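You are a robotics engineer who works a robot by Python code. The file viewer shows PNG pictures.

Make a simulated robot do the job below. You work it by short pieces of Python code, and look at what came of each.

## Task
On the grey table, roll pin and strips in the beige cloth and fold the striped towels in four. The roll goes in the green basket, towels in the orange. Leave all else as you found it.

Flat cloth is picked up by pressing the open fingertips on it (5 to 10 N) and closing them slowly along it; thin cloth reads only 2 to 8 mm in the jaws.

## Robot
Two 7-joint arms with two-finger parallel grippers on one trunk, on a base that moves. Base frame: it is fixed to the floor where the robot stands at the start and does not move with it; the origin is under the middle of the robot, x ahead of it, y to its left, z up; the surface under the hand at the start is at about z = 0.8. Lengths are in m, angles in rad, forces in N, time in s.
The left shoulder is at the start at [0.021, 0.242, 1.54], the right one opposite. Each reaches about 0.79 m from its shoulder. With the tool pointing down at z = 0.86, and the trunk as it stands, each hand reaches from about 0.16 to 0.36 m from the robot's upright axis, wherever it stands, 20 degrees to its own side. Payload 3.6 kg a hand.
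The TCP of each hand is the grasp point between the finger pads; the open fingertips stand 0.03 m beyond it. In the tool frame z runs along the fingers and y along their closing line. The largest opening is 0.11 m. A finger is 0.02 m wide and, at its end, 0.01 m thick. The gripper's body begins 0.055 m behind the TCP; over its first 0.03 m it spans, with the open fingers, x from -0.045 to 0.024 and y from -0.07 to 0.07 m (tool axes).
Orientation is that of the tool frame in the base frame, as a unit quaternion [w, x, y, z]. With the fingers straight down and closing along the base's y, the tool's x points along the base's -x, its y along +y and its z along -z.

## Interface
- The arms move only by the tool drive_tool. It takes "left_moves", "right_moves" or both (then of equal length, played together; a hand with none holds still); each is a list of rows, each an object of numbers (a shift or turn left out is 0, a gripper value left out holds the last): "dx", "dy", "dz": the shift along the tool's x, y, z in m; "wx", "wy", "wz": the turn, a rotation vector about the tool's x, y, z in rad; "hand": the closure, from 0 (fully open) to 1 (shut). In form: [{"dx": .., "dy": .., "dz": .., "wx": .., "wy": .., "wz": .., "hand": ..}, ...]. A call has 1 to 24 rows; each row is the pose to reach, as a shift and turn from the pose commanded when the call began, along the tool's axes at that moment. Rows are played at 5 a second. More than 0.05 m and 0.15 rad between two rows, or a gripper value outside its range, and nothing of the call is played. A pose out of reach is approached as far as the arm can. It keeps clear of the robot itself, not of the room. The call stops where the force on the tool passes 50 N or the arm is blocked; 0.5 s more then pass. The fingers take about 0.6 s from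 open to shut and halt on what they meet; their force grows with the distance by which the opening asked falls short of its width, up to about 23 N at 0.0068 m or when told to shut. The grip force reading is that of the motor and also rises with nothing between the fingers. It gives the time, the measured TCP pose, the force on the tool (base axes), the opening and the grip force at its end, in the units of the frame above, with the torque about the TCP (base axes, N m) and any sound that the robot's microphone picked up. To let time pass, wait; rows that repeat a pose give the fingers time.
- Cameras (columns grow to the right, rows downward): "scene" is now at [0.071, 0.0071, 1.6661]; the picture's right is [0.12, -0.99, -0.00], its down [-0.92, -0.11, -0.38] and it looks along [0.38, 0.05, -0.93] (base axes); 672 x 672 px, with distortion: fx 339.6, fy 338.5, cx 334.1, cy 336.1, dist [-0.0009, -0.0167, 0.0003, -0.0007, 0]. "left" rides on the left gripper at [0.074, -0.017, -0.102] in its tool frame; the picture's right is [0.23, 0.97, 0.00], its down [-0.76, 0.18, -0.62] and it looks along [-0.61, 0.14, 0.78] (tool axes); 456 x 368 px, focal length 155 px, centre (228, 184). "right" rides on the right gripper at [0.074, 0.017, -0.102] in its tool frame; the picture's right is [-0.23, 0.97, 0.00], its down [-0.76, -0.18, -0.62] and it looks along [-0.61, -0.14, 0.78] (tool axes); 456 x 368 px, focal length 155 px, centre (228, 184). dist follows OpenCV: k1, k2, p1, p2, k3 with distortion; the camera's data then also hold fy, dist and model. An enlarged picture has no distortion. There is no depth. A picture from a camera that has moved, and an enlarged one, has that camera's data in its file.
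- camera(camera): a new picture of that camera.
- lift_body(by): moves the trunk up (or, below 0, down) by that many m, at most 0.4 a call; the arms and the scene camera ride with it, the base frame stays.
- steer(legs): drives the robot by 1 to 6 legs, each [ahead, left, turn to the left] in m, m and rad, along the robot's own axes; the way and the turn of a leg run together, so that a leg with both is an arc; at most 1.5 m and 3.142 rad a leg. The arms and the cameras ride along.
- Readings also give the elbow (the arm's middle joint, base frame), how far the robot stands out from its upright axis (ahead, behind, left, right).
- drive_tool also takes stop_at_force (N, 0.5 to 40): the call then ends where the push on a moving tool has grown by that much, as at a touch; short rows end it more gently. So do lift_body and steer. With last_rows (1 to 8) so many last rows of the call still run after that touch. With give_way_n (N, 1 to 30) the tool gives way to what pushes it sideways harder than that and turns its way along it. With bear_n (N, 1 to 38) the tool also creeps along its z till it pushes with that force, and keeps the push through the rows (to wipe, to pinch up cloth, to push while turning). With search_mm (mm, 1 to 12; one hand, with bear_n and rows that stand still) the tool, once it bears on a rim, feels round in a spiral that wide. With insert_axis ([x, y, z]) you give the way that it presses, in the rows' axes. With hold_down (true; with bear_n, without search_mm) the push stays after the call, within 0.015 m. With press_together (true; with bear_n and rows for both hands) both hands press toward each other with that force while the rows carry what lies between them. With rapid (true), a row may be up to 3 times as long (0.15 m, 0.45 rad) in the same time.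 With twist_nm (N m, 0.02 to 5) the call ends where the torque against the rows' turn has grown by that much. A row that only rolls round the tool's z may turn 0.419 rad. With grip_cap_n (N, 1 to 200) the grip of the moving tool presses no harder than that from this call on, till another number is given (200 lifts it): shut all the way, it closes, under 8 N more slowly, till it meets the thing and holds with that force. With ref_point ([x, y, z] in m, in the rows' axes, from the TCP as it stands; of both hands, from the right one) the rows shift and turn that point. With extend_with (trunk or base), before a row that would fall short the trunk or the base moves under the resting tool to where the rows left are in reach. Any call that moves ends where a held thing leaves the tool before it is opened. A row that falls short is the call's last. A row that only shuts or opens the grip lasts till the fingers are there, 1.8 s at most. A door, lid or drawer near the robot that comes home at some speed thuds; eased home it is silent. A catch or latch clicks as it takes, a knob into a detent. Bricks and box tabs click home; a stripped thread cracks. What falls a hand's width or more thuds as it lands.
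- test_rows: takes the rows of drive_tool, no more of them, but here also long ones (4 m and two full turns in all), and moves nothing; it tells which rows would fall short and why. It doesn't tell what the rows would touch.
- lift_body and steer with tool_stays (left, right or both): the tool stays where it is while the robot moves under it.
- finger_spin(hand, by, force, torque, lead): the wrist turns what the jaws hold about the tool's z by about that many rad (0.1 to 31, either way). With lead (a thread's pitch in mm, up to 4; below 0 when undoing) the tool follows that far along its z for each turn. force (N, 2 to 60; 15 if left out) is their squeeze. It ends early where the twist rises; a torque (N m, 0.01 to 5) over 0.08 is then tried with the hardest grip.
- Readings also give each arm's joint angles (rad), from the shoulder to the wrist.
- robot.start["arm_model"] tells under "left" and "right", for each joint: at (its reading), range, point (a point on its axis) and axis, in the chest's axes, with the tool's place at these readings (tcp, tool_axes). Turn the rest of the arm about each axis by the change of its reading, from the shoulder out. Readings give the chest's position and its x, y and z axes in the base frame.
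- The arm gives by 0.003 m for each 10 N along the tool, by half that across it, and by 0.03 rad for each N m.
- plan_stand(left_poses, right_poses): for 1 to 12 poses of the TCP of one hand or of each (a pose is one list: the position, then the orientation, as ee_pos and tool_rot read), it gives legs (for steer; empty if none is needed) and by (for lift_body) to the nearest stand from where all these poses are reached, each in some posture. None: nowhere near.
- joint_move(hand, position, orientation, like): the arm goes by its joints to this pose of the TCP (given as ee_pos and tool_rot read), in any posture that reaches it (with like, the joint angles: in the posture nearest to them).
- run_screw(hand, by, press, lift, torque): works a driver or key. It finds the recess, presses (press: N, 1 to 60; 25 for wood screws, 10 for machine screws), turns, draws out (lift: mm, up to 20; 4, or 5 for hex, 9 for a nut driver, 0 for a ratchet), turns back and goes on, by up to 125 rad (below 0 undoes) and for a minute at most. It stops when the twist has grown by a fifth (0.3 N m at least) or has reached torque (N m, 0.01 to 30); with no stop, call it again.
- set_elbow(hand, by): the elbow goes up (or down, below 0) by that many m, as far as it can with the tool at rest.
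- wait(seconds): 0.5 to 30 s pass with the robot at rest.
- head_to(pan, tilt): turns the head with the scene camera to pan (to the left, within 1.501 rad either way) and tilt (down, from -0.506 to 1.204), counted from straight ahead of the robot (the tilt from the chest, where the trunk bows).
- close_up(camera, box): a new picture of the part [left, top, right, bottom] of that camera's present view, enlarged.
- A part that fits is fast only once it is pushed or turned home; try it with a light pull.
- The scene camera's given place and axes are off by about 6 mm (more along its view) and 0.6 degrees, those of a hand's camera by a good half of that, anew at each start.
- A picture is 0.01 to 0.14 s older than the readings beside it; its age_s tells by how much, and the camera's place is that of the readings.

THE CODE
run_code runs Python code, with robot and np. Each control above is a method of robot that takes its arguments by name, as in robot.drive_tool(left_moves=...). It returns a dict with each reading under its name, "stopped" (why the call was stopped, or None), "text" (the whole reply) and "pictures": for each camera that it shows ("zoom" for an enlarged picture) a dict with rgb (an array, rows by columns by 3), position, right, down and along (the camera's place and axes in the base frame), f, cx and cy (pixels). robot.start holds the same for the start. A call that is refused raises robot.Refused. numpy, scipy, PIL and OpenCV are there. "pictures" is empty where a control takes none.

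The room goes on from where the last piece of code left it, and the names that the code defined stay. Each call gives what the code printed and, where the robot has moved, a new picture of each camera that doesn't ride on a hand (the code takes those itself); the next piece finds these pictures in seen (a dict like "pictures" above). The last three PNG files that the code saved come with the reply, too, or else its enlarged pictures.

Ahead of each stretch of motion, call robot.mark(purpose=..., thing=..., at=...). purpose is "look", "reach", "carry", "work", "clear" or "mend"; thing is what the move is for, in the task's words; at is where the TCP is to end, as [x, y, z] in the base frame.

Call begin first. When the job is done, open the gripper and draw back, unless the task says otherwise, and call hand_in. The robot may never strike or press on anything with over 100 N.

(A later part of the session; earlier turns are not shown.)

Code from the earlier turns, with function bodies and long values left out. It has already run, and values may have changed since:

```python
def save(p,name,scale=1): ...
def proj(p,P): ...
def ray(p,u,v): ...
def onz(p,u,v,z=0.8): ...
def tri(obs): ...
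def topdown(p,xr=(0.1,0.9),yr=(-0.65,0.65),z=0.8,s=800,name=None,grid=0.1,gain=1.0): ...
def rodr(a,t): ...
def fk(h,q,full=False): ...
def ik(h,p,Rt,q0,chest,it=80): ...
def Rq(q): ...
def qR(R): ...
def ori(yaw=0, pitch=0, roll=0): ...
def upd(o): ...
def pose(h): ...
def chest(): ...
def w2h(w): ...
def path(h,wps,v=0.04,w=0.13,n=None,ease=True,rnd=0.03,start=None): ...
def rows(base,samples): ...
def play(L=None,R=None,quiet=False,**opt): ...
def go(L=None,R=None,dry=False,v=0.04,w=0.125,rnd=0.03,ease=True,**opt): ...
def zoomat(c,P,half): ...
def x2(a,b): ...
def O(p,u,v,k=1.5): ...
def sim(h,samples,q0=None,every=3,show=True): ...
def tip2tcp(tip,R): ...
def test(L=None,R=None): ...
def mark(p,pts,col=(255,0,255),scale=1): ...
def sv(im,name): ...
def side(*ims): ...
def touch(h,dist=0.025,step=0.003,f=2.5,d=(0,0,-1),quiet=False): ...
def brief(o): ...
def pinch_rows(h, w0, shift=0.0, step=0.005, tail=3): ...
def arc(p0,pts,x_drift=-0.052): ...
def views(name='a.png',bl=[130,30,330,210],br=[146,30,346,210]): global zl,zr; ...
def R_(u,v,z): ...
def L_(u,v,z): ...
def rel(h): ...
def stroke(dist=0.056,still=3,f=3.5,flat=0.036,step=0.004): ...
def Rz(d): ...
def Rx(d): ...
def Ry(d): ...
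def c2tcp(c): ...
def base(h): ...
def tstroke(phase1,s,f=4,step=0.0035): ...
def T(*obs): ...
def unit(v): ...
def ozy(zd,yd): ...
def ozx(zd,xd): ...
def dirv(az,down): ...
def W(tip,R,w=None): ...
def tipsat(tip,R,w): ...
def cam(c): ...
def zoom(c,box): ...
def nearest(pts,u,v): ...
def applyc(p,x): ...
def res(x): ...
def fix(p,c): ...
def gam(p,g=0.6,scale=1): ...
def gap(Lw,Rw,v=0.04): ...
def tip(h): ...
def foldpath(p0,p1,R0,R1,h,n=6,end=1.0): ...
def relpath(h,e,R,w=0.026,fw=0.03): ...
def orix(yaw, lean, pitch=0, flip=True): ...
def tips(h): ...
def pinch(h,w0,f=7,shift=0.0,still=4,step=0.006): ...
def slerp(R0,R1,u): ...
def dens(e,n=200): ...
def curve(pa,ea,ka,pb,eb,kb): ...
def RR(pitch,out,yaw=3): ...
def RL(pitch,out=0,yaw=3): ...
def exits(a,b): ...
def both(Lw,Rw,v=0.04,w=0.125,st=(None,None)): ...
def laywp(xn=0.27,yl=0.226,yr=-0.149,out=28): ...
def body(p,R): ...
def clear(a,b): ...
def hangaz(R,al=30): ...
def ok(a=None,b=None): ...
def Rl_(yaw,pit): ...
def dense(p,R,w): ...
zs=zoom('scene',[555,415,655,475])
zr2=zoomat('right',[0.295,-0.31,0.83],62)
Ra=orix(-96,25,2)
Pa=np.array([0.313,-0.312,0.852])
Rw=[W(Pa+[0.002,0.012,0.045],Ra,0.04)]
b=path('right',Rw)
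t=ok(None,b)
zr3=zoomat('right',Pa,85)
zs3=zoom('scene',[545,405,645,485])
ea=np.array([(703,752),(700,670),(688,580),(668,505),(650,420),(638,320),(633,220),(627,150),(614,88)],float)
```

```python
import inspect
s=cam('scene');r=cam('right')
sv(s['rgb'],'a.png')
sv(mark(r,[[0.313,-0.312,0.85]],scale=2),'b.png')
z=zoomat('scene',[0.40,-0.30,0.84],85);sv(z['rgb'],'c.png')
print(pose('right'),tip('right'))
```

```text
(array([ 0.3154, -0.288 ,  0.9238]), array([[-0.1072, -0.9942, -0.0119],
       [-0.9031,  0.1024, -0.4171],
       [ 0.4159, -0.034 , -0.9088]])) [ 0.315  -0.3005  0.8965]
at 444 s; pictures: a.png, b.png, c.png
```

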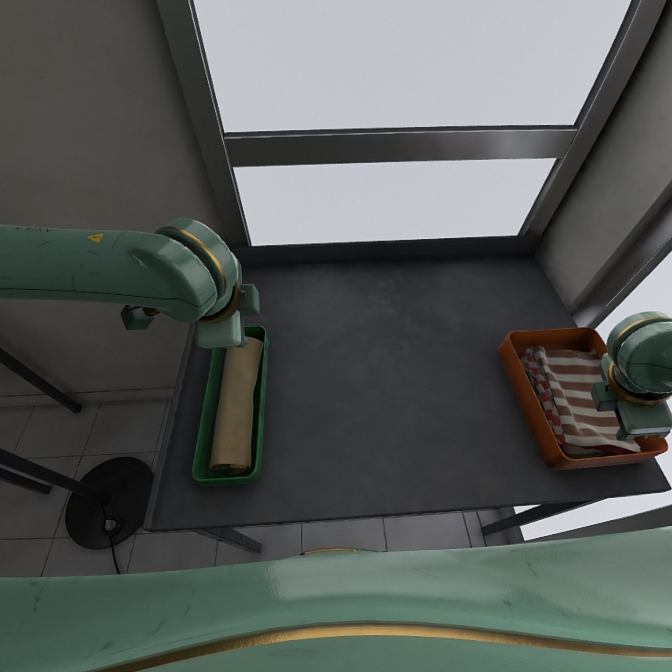

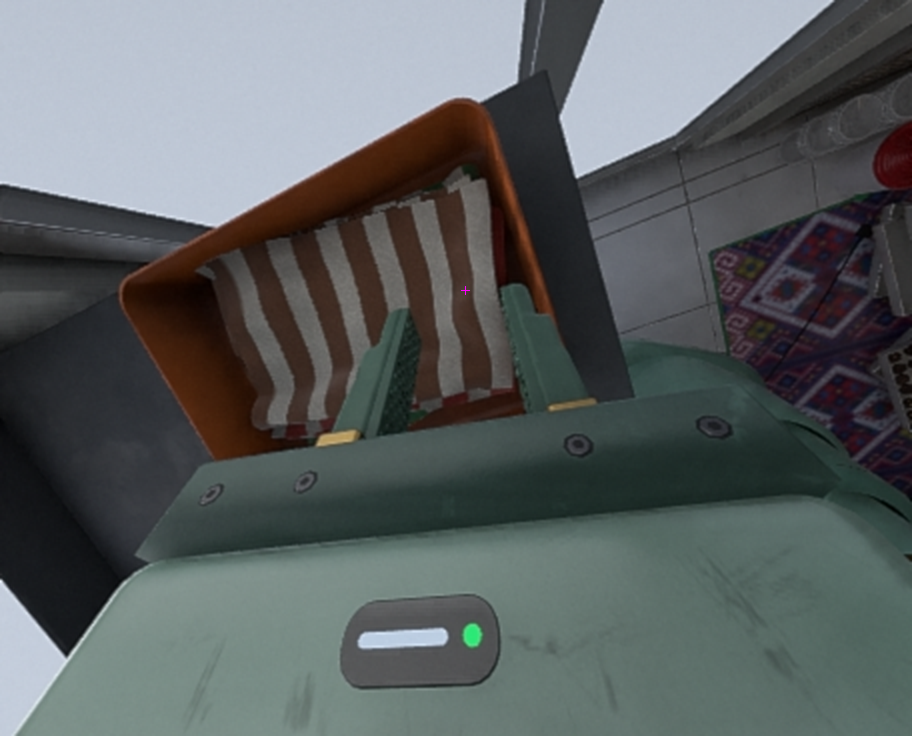

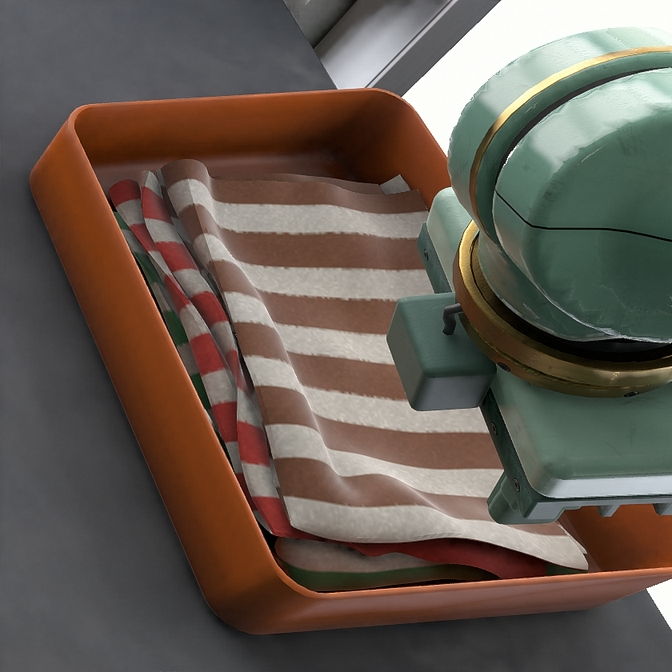

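```python
Ra=orix(-96,25,2)
robot.mark(purpose="mend",thing="brown striped towel",at=[float(v) for v in tip2tcp(np.array([0.309,-0.312,0.846]),Ra)])
o=go(R=[W([0.3095,-0.308,0.866],Ra,0.04)],v=0.015)
r=cam('right')
pts=tipsat([0.309,-0.312,0.846],Ra,0.04)
z=zoomat('right',[0.30,-0.312,0.85],60)
sv(mark(z,pts+tips('right'),scale=2),'a.png')
z2=zoomat('scene',[0.30,-0.31,0.85],45);sv(mark(z2,tips('right')),'b.png')
```

```text
t=444.7 stop=None
 l p=[0.4258, 0.2975, 1.0266] F=[0.1, 0.0, 0.5] w=0.0591 gf=0.1 q=[1.61, 0.61, -1.78, 2.13, 1.44, -1.7, 0.59] el=[0.28, 0.57, 1.25]
 r p=[0.3103, -0.2947, 0.8926] F=[-0.4, 0.4, 0.3] w=0.0402 gf=0.1 q=[1.22, 1.4, -1.84, 2.09, 1.35, -1.66, 0.04] el=[0.14, -0.38, 1.23]
 !! stops so far: 1
at 445 s; pictures: scene, a.png, b.png
```

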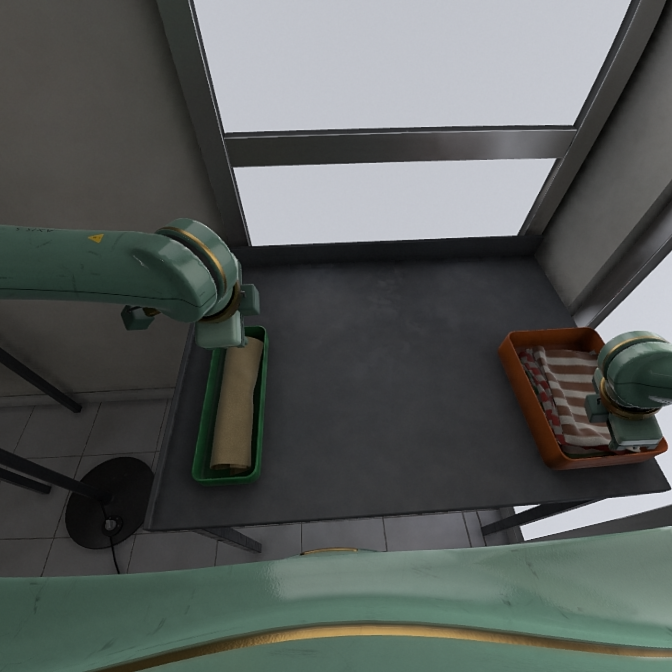

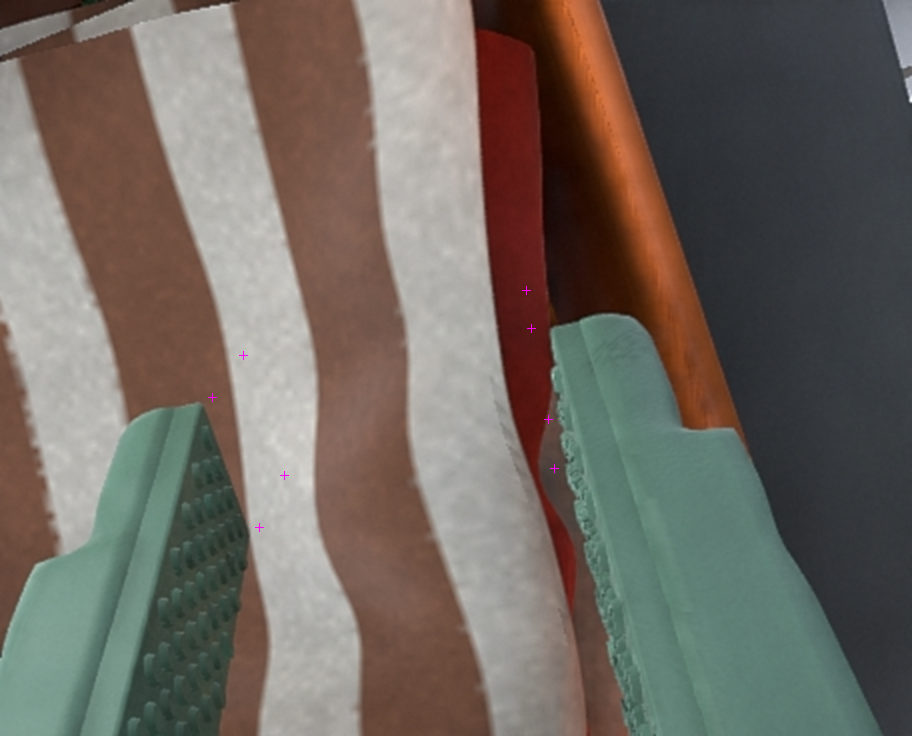

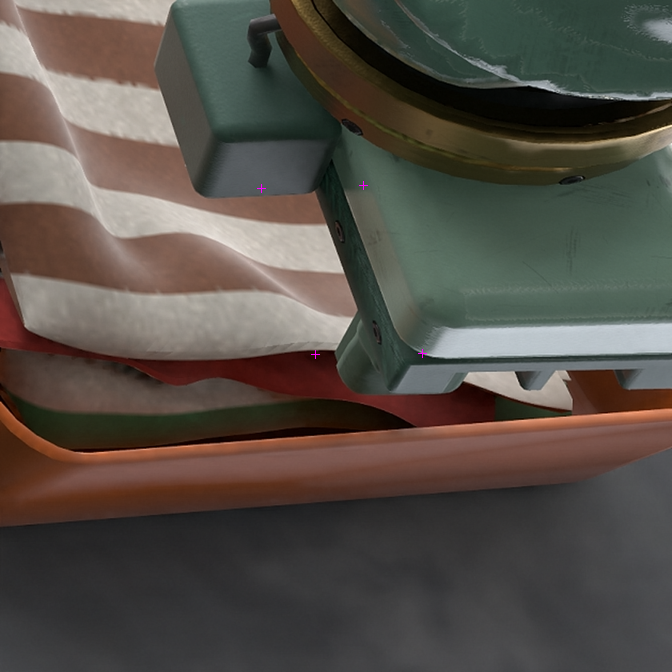

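```python
o=go(R=[W([0.309,-0.313,0.8455],Ra,0.04)],v=0.008,stop_at_force=3)
print(tip('right'))
z=zoomat('right',[0.30,-0.312,0.85],60)
sv(mark(z,tips('right'),scale=2),'a.png')
z2=zoomat('scene',[0.30,-0.31,0.85],45);sv(mark(z2,tips('right')),'b.png')
```

```text
t=445.9 stop=None
 l p=[0.4259, 0.2975, 1.0266] F=[0.2, 0.0, 0.5] w=0.0591 gf=0.0 q=[1.61, 0.61, -1.78, 2.13, 1.44, -1.7, 0.59] el=[0.28, 0.57, 1.25]
 r p=[0.309, -0.301, 0.8728] F=[-0.1, 0.1, 0.2] w=0.0402 gf=0.1 q=[1.18, 1.37, -1.86, 2.04, 1.29, -1.59, 0.02] el=[0.15, -0.38, 1.22]
 !! stops so far: 1
[ 0.3086 -0.3138  0.8457]
at 446 s; pictures: scene, a.png, b.png
```

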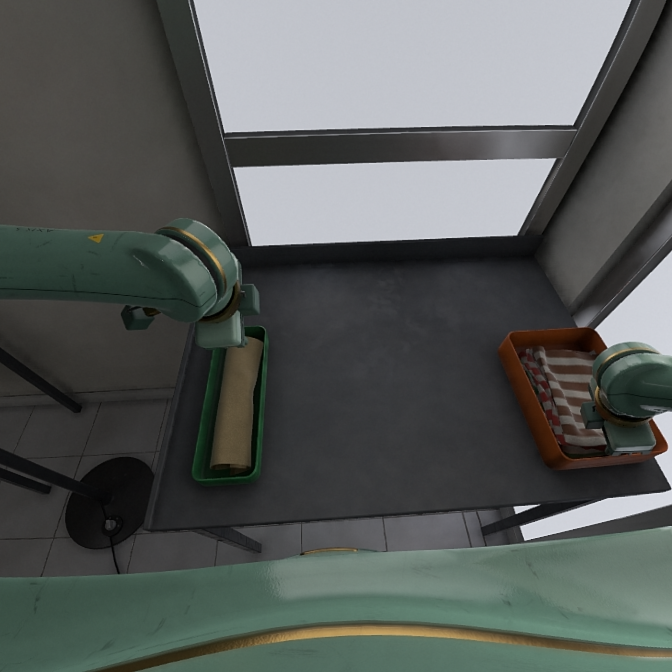

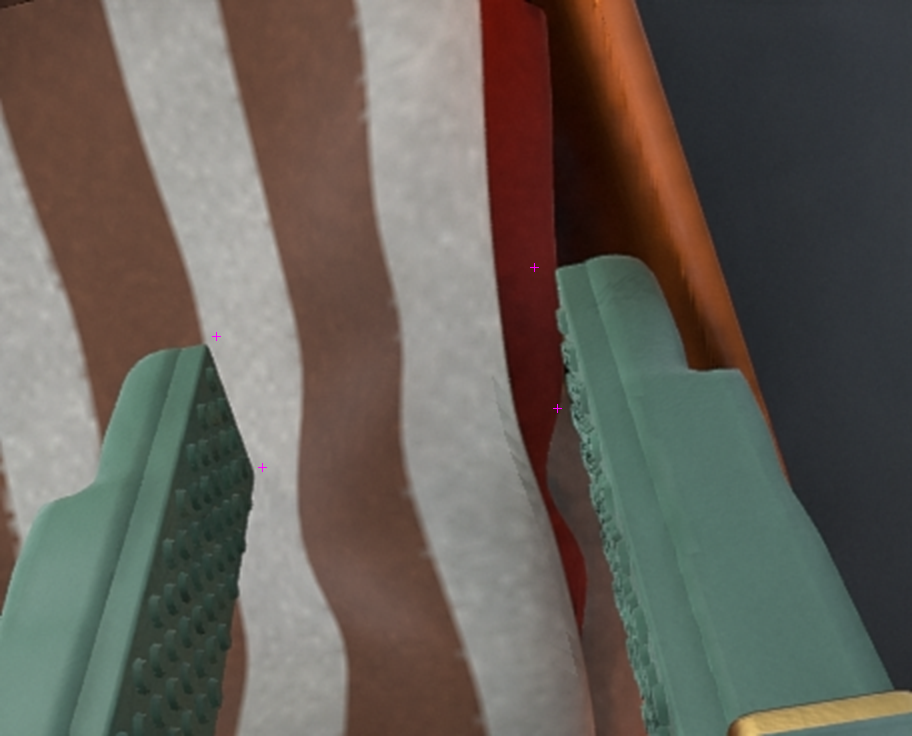

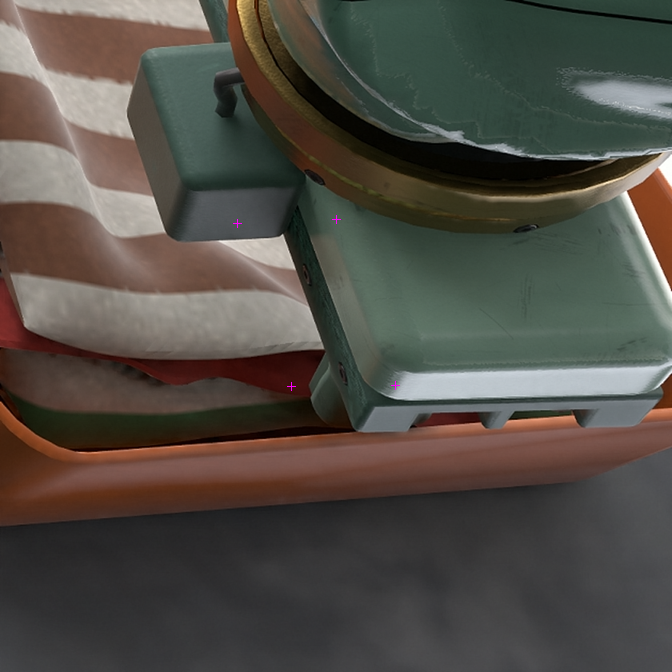

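```python
sm=[]
for u in np.linspace(0,1,9)[1:]:
    w=0.04*(1-u)
    P=np.array([0.309+0.005*min(1,u*1.5),-0.3135,0.8455-0.007*u**1.5])
    sm.append(W(P,orix(-96,25,2+6*u),w))
sm+=[sm[-1]]*2
o=play(R=sm,grip_cap_n=12)
print(tip('right'))
z=zoomat('right',[0.30,-0.312,0.85],70)
sv(mark(z,tips('right'),scale=2),'a.png')
z2=zoomat('scene',[0.33,-0.30,0.85],60);sv(z2['rgb'],'b.png')
```

```text
t=448.3 stop=None
 l p=[0.4258, 0.2975, 1.0266] F=[0.2, 0.0, 0.5] w=0.0591 gf=0.1 q=[1.61, 0.61, -1.78, 2.13, 1.44, -1.7, 0.59] el=[0.28, 0.57, 1.25]
 r p=[0.3118, -0.3007, 0.8667] F=[-0.5, 0.2, 0.9] w=0.0027 gf=11.8 q=[1.14, 1.4, -1.86, 2.06, 1.13, -1.5, 0.08] el=[0.14, -0.38, 1.22]
 !! stops so far: 1
[ 0.3144 -0.3132  0.8396]
at 448 s; pictures: scene, a.png, b.png
```

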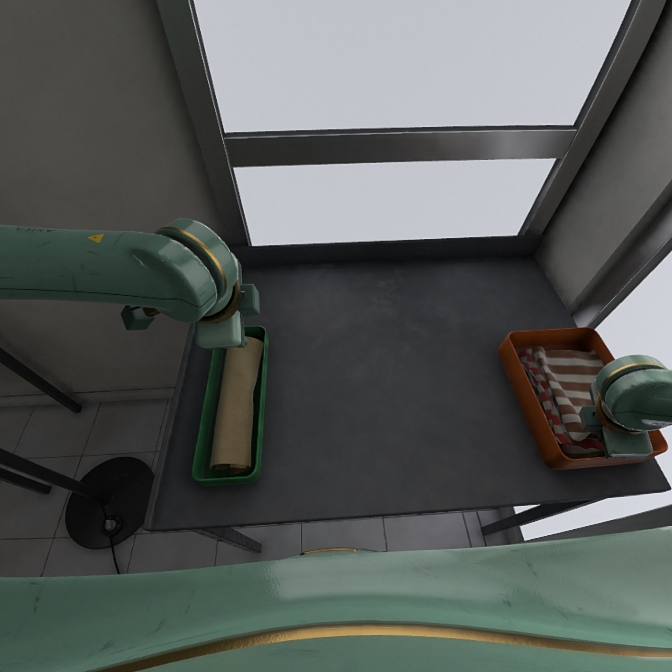

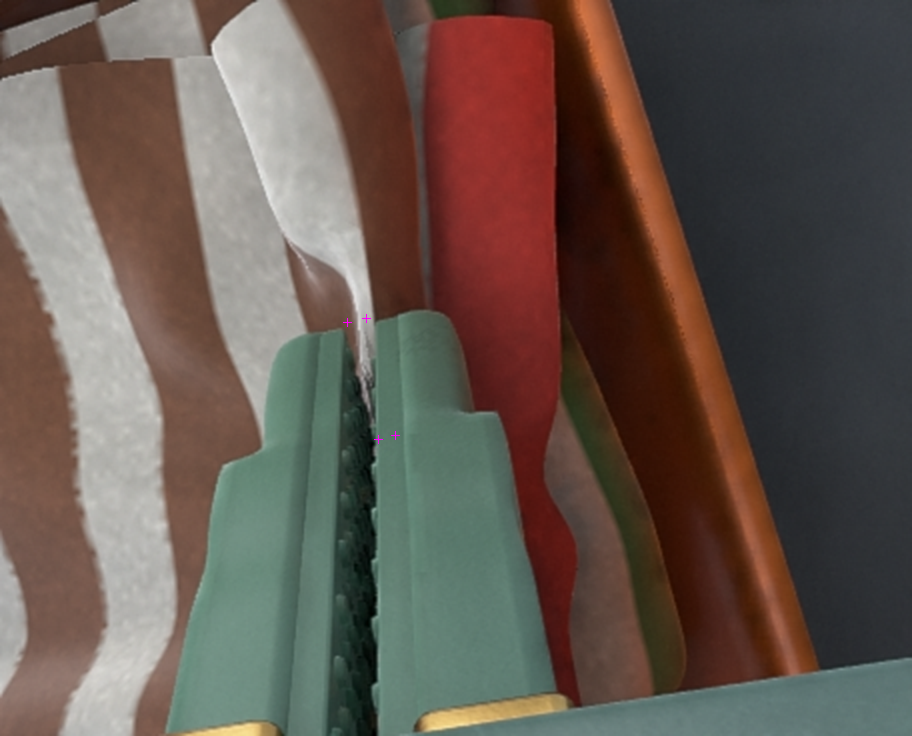

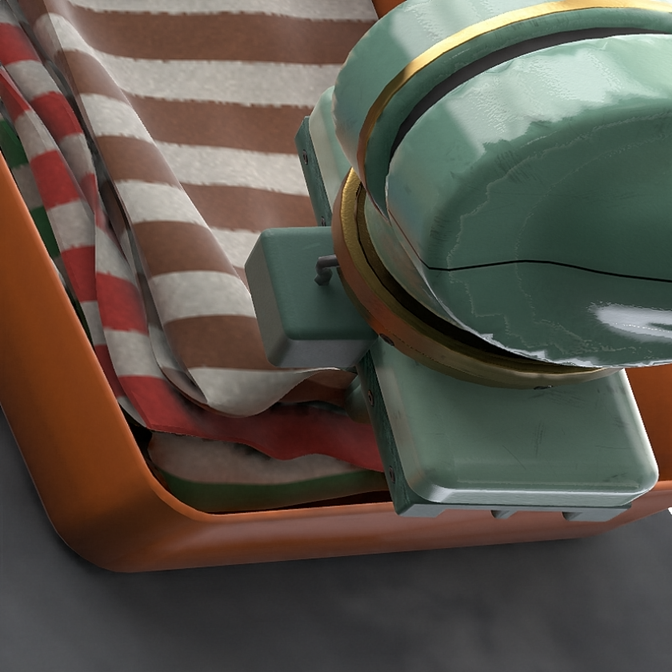

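```python
def Rb_(yaw,pit,lean=25): return Rz(yaw+90)@orix(-90,lean,pit)
wp=[W([0.335,-0.312,0.885],Rb_(-94,16)),W([0.40,-0.305,0.97],Rb_(-92,24)),W([0.47,-0.295,1.075],Rb_(-90,30)),W([0.53,-0.20,1.08],Rb_(-88,30)),W([0.58,-0.08,1.05],Rb_(-87,30))]
b=path('right',wp,v=0.03)
print(len(b),ok(None,b));q,e=sim('right',b,every=4)
lay=[W([0.555,-0.075,1.0],Rb_(-87,30)),W([0.48,-0.078,0.965],Rb_(-87,30)),W([0.41,-0.082,0.91],Rb_(-87,28)),W([0.36,-0.085,0.85],Rb_(-87,26)),W([0.33,-0.087,0.818],Rb_(-87,26))]
b2=path('right',lay,v=0.03,start=b[-1]);q,e=sim('right',b2,q,every=4)
print(ok(None,b+b2))
```

```text
20 every row is in reach
r 0 [ 0.317 -0.3    0.881] el [ 0.13 -0.39  1.23] q [ 1.15  1.42 -1.85  2.11  1.1  -1.52  0.1 ] err 0.0000
r 4 [ 0.373 -0.294  0.973] el [ 0.12 -0.39  1.25] q [ 1.3   1.5  -1.72  2.23  1.16 -1.65  0.08] err 0.0000
r 8 [ 0.437 -0.285  1.068] el [ 0.14 -0.39  1.26] q [ 1.48  1.46 -1.56  2.19  1.37 -1.8  -0.02] err 0.0000
r 12 [ 0.499 -0.215  1.102] el [ 0.22 -0.35  1.26] q [ 1.57  1.17 -1.52  2.05  1.51 -1.99  0.11] err 0.0000
r 16 [ 0.547 -0.114  1.085] el [ 0.3  -0.28  1.25] q [ 1.57  0.82 -1.56  1.85  1.55 -2.07  0.28] err 0.0000
r 19 [ 0.566 -0.068  1.074] el [ 0.33 -0.24  1.24] q [ 1.55  0.67 -1.58  1.73  1.54 -2.08  0.31] err 0.0002
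r 0 [ 0.559 -0.067  1.059] el [ 0.32 -0.24  1.23] q [ 1.53  0.67 -1.59  1.75  1.51 -2.07  0.33] err 0.0000
r 4 [ 0.479 -0.066  0.994] el [ 0.31 -0.26  1.21] q [ 1.42  0.74 -1.7   2.01  1.43 -2.13  0.62] err 0.0000
r 8 [ 0.393 -0.07   0.928] el [ 0.29 -0.27  1.17] q [ 1.27  0.77 -1.84  2.18  1.33 -2.2   0.87] err 0.0000
r 12 [ 0.326 -0.074  0.851] el [ 0.27 -0.26  1.12] q [ 1.07  0.73 -1.97  2.15  1.12 -2.16  0.99] err 0.0000
r 13 [ 0.317 -0.075  0.842] el [ 0.27 -0.26  1.12] q [ 1.05  0.73 -1.98  2.14  1.09 -2.16  1.01] err 0.0002
every row is in reach
at 448 s; pictures: scene
```

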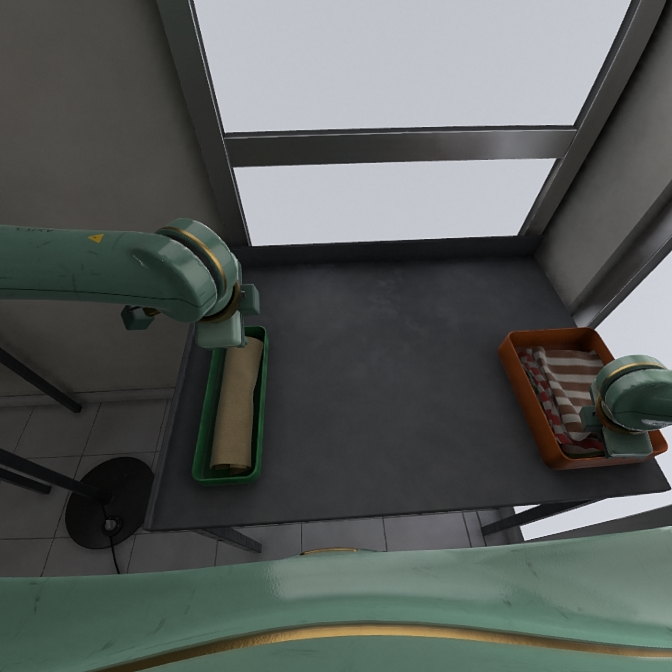

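```python
robot.mark(purpose="mend",thing="brown striped towel",at=[0.457,-0.282,1.098])
o=go(R=wp[:3],v=0.03)
r=cam('right');sv(mark(r,[],scale=2),'a.png')
z2=zoomat('scene',[0.45,-0.29,0.93],130);sv(z2['rgb'],'b.png')
l=zoomat('left',[0.47,-0.29,0.95],60);sv(mark(l,[],scale=2),'c.png')
```

```text
t=451.3 stop=None
 l p=[0.4259, 0.2975, 1.0266] F=[0.3, 0.2, 0.1] w=0.0591 gf=0.1 q=[1.61, 0.61, -1.78, 2.13, 1.44, -1.7, 0.59] el=[0.28, 0.57, 1.25]
 r p=[0.4563, -0.283, 1.0979] F=[-0.7, -0.6, 0.3] w=0.0027 gf=11.3 q=[1.47, 1.42, -1.44, 2.15, 1.44, -1.86, -0.04] el=[0.15, -0.39, 1.26]
 !! stops so far: 1
at 453 s; pictures: scene, a.png, b.png, c.png
```

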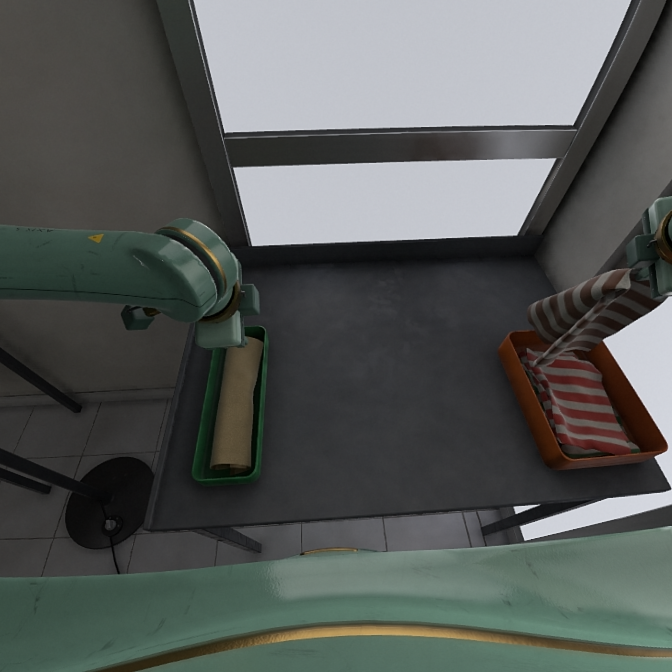

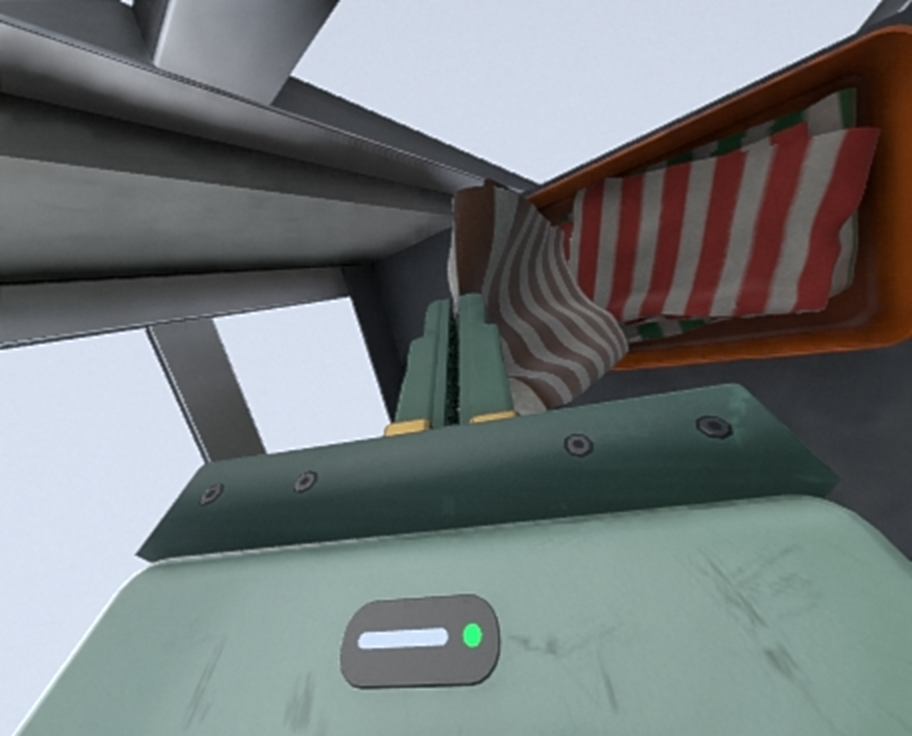

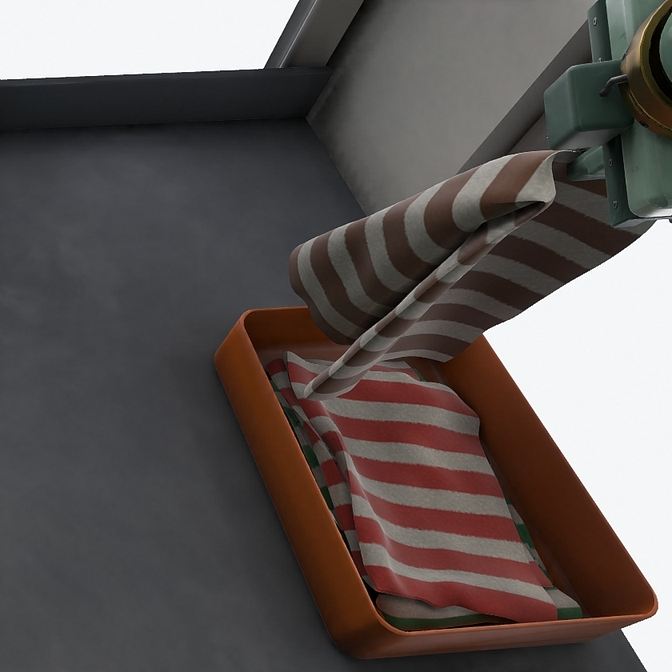

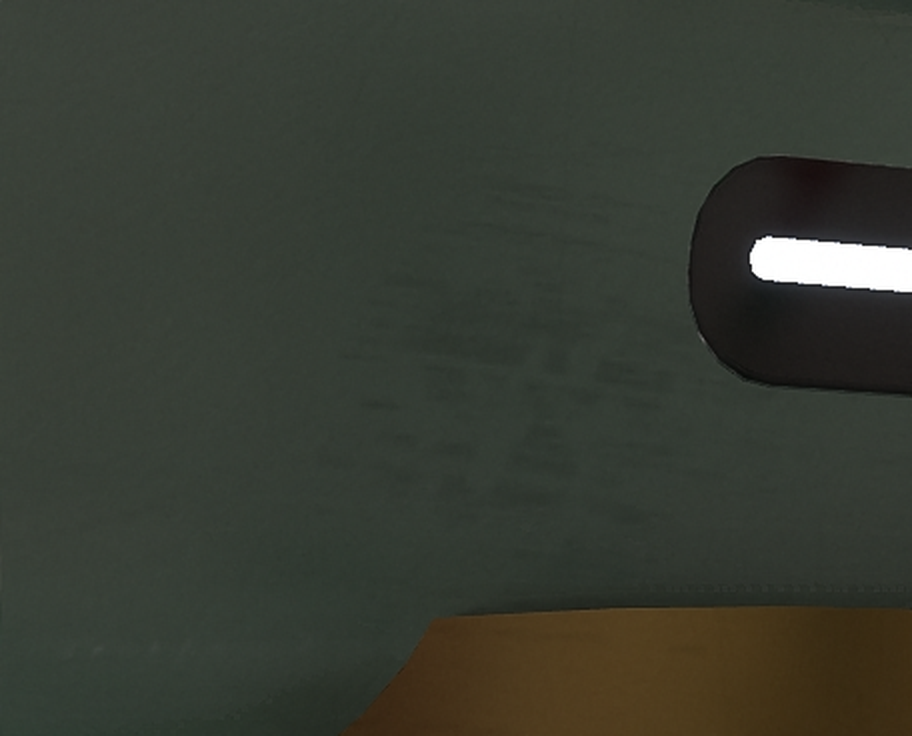

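```python
robot.mark(purpose="mend",thing="brown striped towel",at=[0.317,-0.075,0.842])
wp2=[W([0.54,-0.20,1.085],Rb_(-88,32)),W([0.60,-0.09,1.045],Rb_(-87,34)),W([0.575,-0.075,1.0],Rb_(-87,34)),W([0.50,-0.078,0.972],Rb_(-87,32)),W([0.45,-0.08,0.945],Rb_(-87,30))]
b=path('right',wp2,v=0.025);t=ok(None,b);print(t)
if 'every row' in t:
    o=play(R=b)
    r=cam('right');sv(mark(r,[],scale=2),'a.png')
    z2=zoomat('scene',[0.48,-0.08,0.87],110);sv(z2['rgb'],'b.png')
    l=cam('left');sv(mark(l,[],scale=2),'c.png')
```

```text
every row is in reach
t=457.5 stop=None
 l p=[0.4259, 0.2976, 1.0265] F=[0.1, 0.2, -0.2] w=0.0591 gf=0.1 q=[1.61, 0.61, -1.78, 2.13, 1.44, -1.7, 0.59] el=[0.28, 0.57, 1.25]
 r p=[0.4344, -0.0677, 0.9673] F=[-0.6, -0.3, 0.5] w=0.0027 gf=11.7 q=[1.35, 0.77, -1.77, 2.14, 1.39, -2.18, 0.76] el=[0.3, -0.27, 1.19]
 !! stops so far: 1
at 458 s; pictures: scene, a.png, b.png, c.png
```

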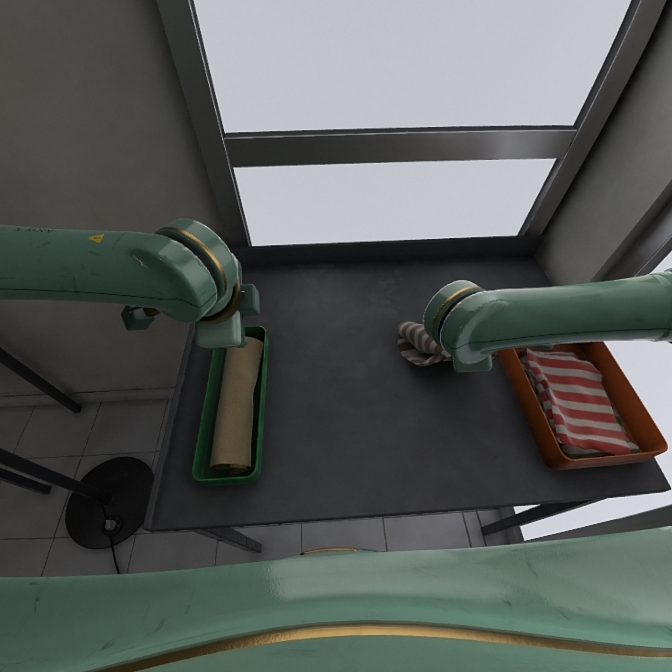

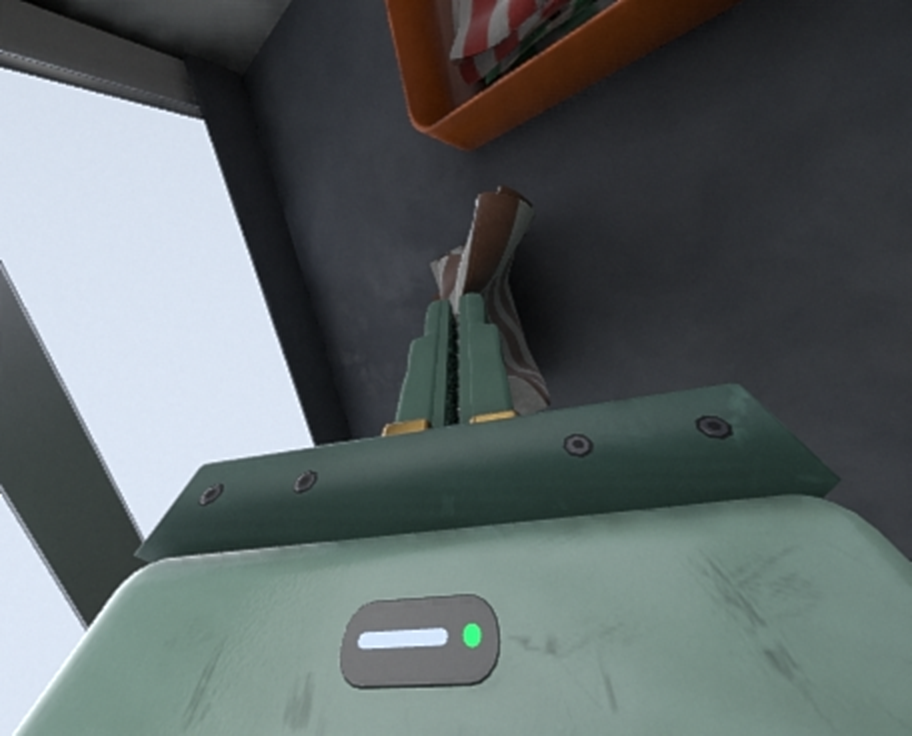

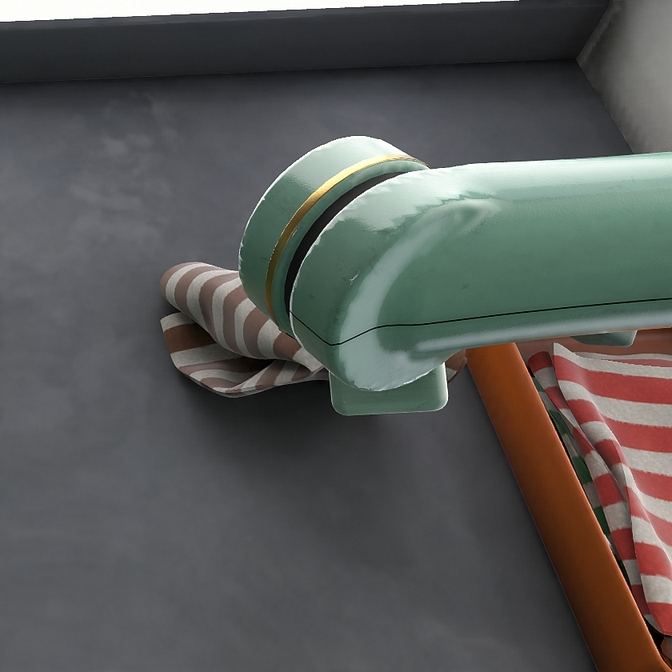

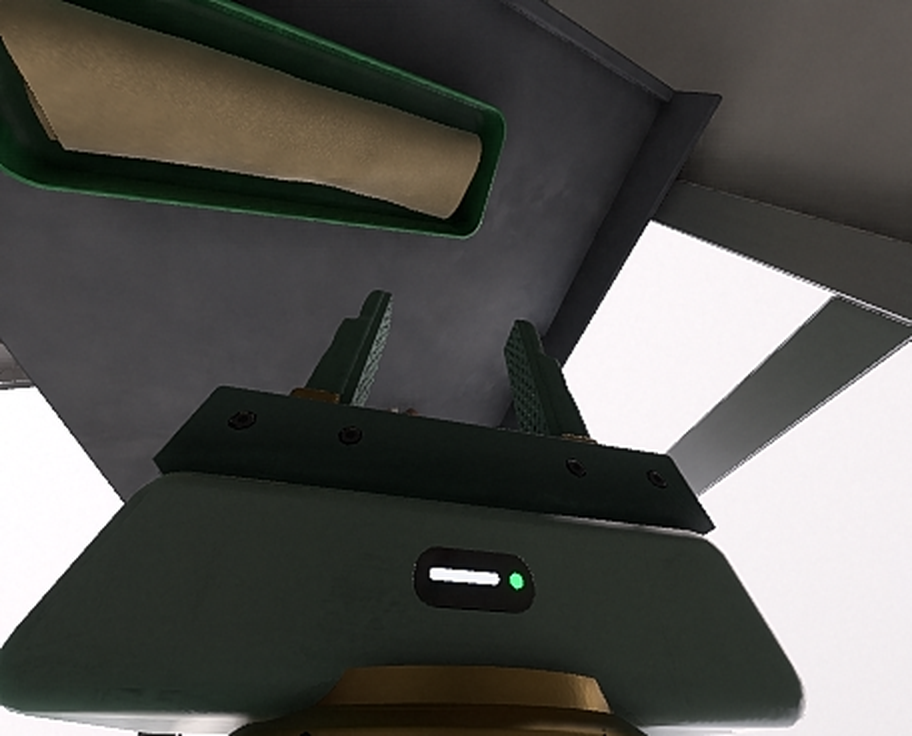

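```python
wp3=[W([0.395,-0.083,0.905],Rb_(-87,28)),W([0.345,-0.086,0.85],Rb_(-87,26)),W([0.315,-0.088,0.822],Rb_(-87,26))]
b=path('right',wp3,v=0.025);t=ok(None,b);print(t)
if 'every row' in t:
    o=play(R=b)
    r=cam('right');sv(mark(r,[],scale=2),'a.png')
    z2=zoomat('scene',[0.42,-0.08,0.82],80);sv(z2['rgb'],'b.png')
```

```text
every row is in reach
t=460.2 stop=None
 l p=[0.4257, 0.2975, 1.0267] F=[0.3, 0.1, 0.0] w=0.0591 gf=0.1 q=[1.61, 0.61, -1.78, 2.13, 1.44, -1.7, 0.59] el=[0.28, 0.57, 1.25]
 r p=[0.3026, -0.0764, 0.8464] F=[-0.7, 0.0, 1.0] w=0.0027 gf=11.9 q=[1.04, 0.73, -2.01, 2.19, 1.12, -2.22, 1.09] el=[0.26, -0.26, 1.12]
 !! stops so far: 1
at 460 s; pictures: scene, a.png, b.png
```

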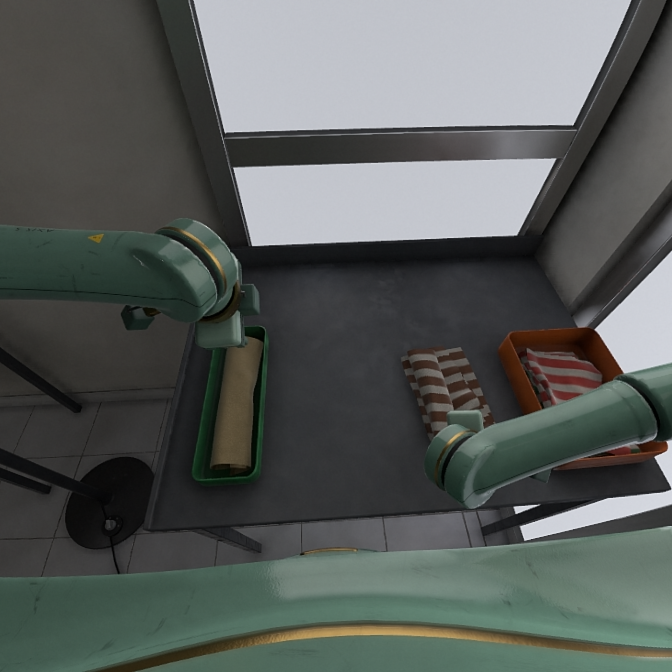

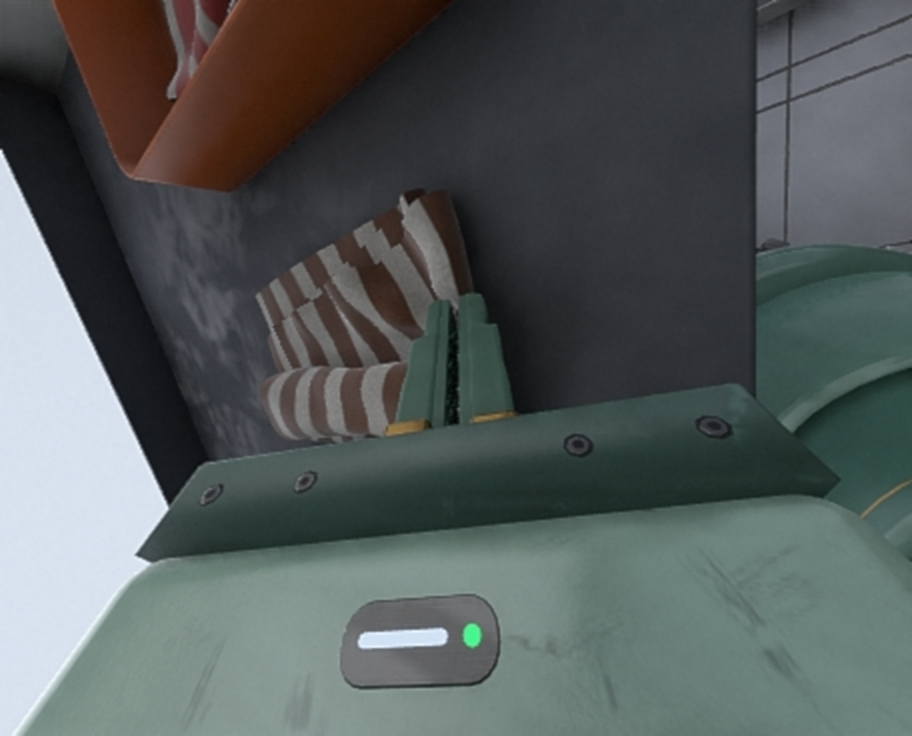

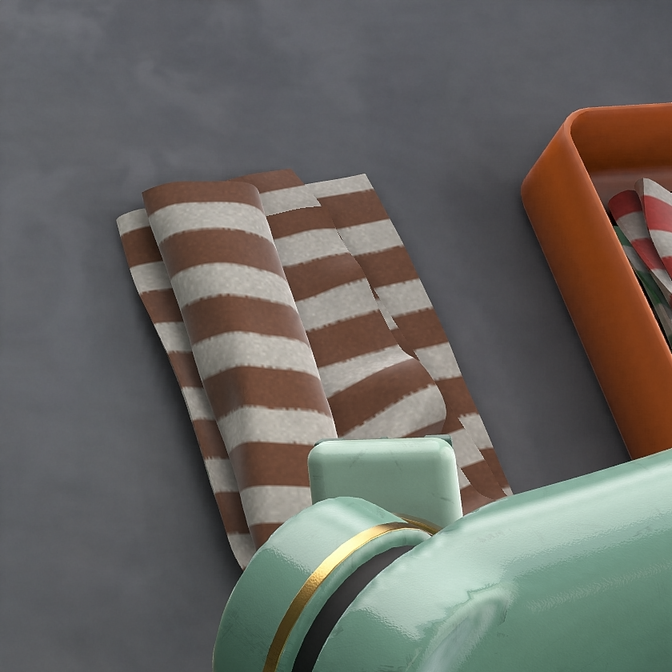

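```python
P=tip('right')
robot.mark(purpose="mend",thing="red striped towel",at=[0.345,-0.27,0.985])
wp4=[W(P,Rb_(-87,28),0.018),W(P+[-0.022,0,0.024],Rb_(-87,30),0.022),W([0.325,-0.13,0.915],Rb_(-89,20),0.035),W([0.35,-0.285,0.955],Rb_(-94,6),0.04)]
b=path('right',wp4,v=0.03,rnd=0.01);t=ok(None,b);print(t,len(b));q,e=sim('right',b,every=3)
if 'every row' in t:
    o=play(R=b)
    r=cam('right');sv(mark(r,[],scale=2),'a.png')
    z2=zoomat('scene',[0.42,-0.18,0.82],130);sv(z2['rgb'],'b.png')
    z=zoomat('right',[0.40,-0.30,0.82],120);sv(mark(z,[],scale=2),'c.png')
```

```text
every row is in reach 12
r 0 [ 0.299 -0.077  0.849] el [ 0.26 -0.26  1.11] q [ 1.03  0.73 -2.02  2.21  1.09 -2.26  1.13] err 0.0000
r 3 [ 0.3   -0.1    0.911] el [ 0.25 -0.3   1.15] q [ 1.15  0.88 -1.94  2.4   1.32 -2.35  1.1 ] err 0.0000
r 6 [ 0.325 -0.161  0.952] el [ 0.21 -0.35  1.2 ] q [ 1.28  1.14 -1.82  2.41  1.44 -2.14  0.68] err 0.0000
r 9 [ 0.341 -0.239  0.973] el [ 0.16 -0.38  1.24] q [ 1.36  1.37 -1.73  2.29  1.54 -1.97  0.25] err 0.0000
r 11 [ 0.348 -0.272  0.982] el [ 0.14 -0.39  1.24] q [ 1.38  1.43 -1.71  2.21  1.6  -1.94  0.1 ] err 0.0000
t=463.0 stop=None
 l p=[0.4259, 0.2975, 1.0265] F=[0.2, -0.1, 0.1] w=0.0591 gf=0.0 q=[1.61, 0.61, -1.78, 2.13, 1.44, -1.7, 0.59] el=[0.28, 0.57, 1.25]
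 r p=[0.3481, -0.2729, 0.9825] F=[-0.4, 0.4, 0.2] w=0.0397 gf=0.1 q=[1.34, 1.43, -1.66, 2.22, 1.6, -1.95, 0.1] el=[0.14, -0.39, 1.24]
 !! stops so far: 1
at 463 s; pictures: scene, a.png, b.png, c.png
```

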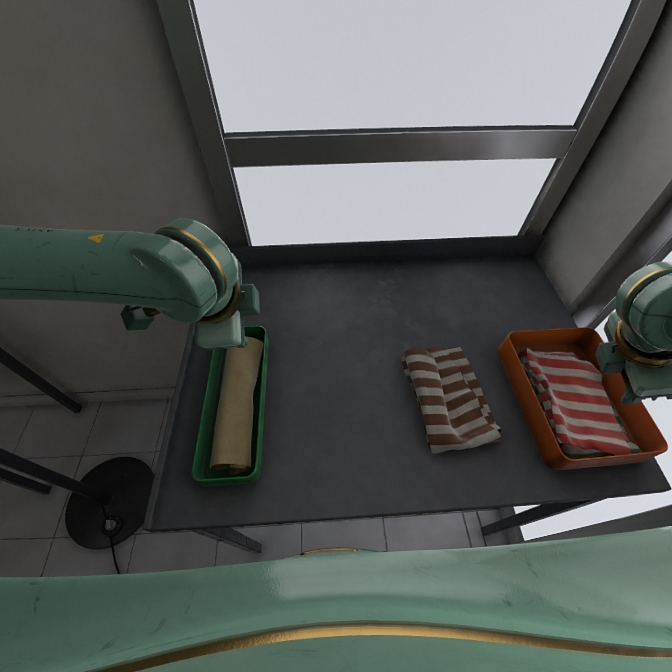

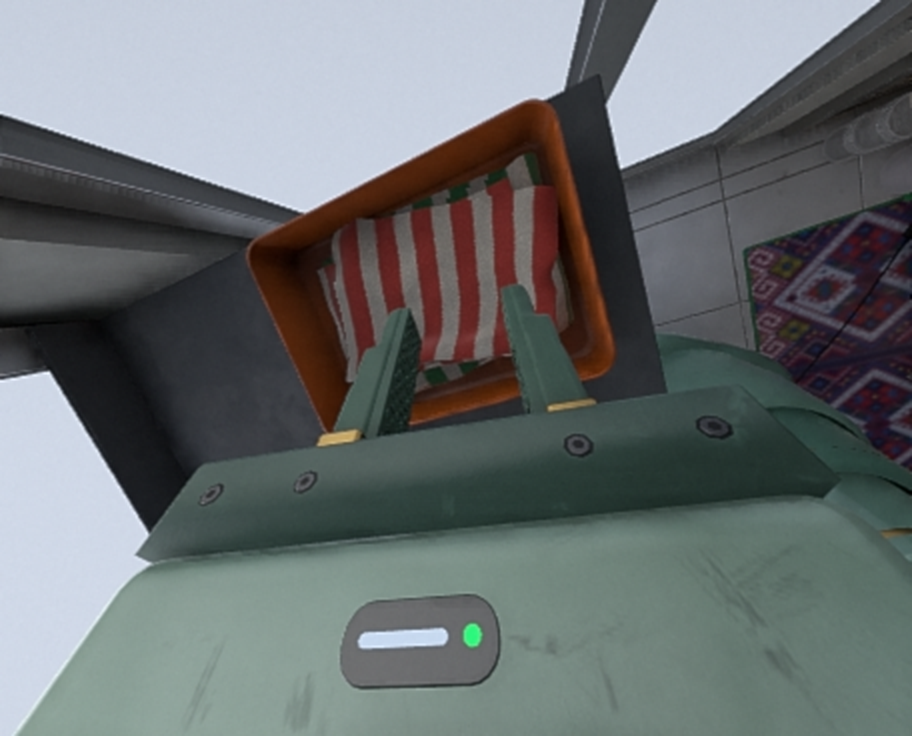

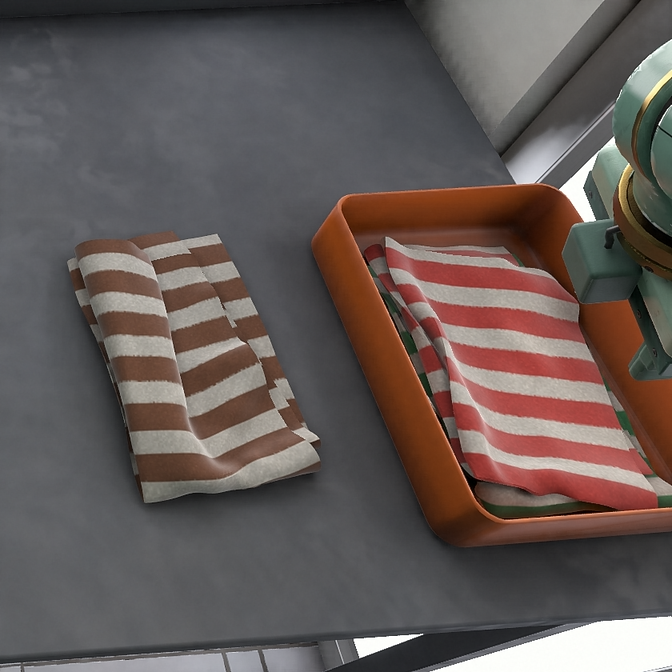

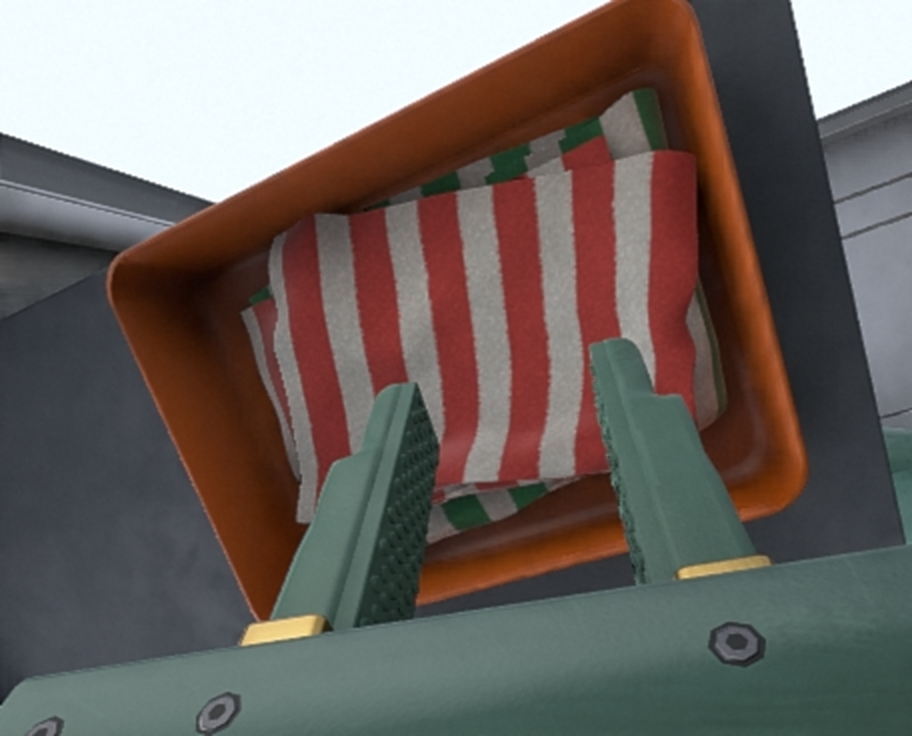

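```python
zs=zoomat('scene',[0.40,-0.30,0.83],70);sv(zs['rgb'],'a.png')
zr=zoomat('right',[0.46,-0.32,0.825],55);sv(mark(zr,[],scale=2),'b.png')
zr2=zoomat('right',[0.31,-0.33,0.825],60);sv(mark(zr2,[],scale=2),'c.png')
```

```text
at 463 s; pictures: a.png, b.png, c.png
```

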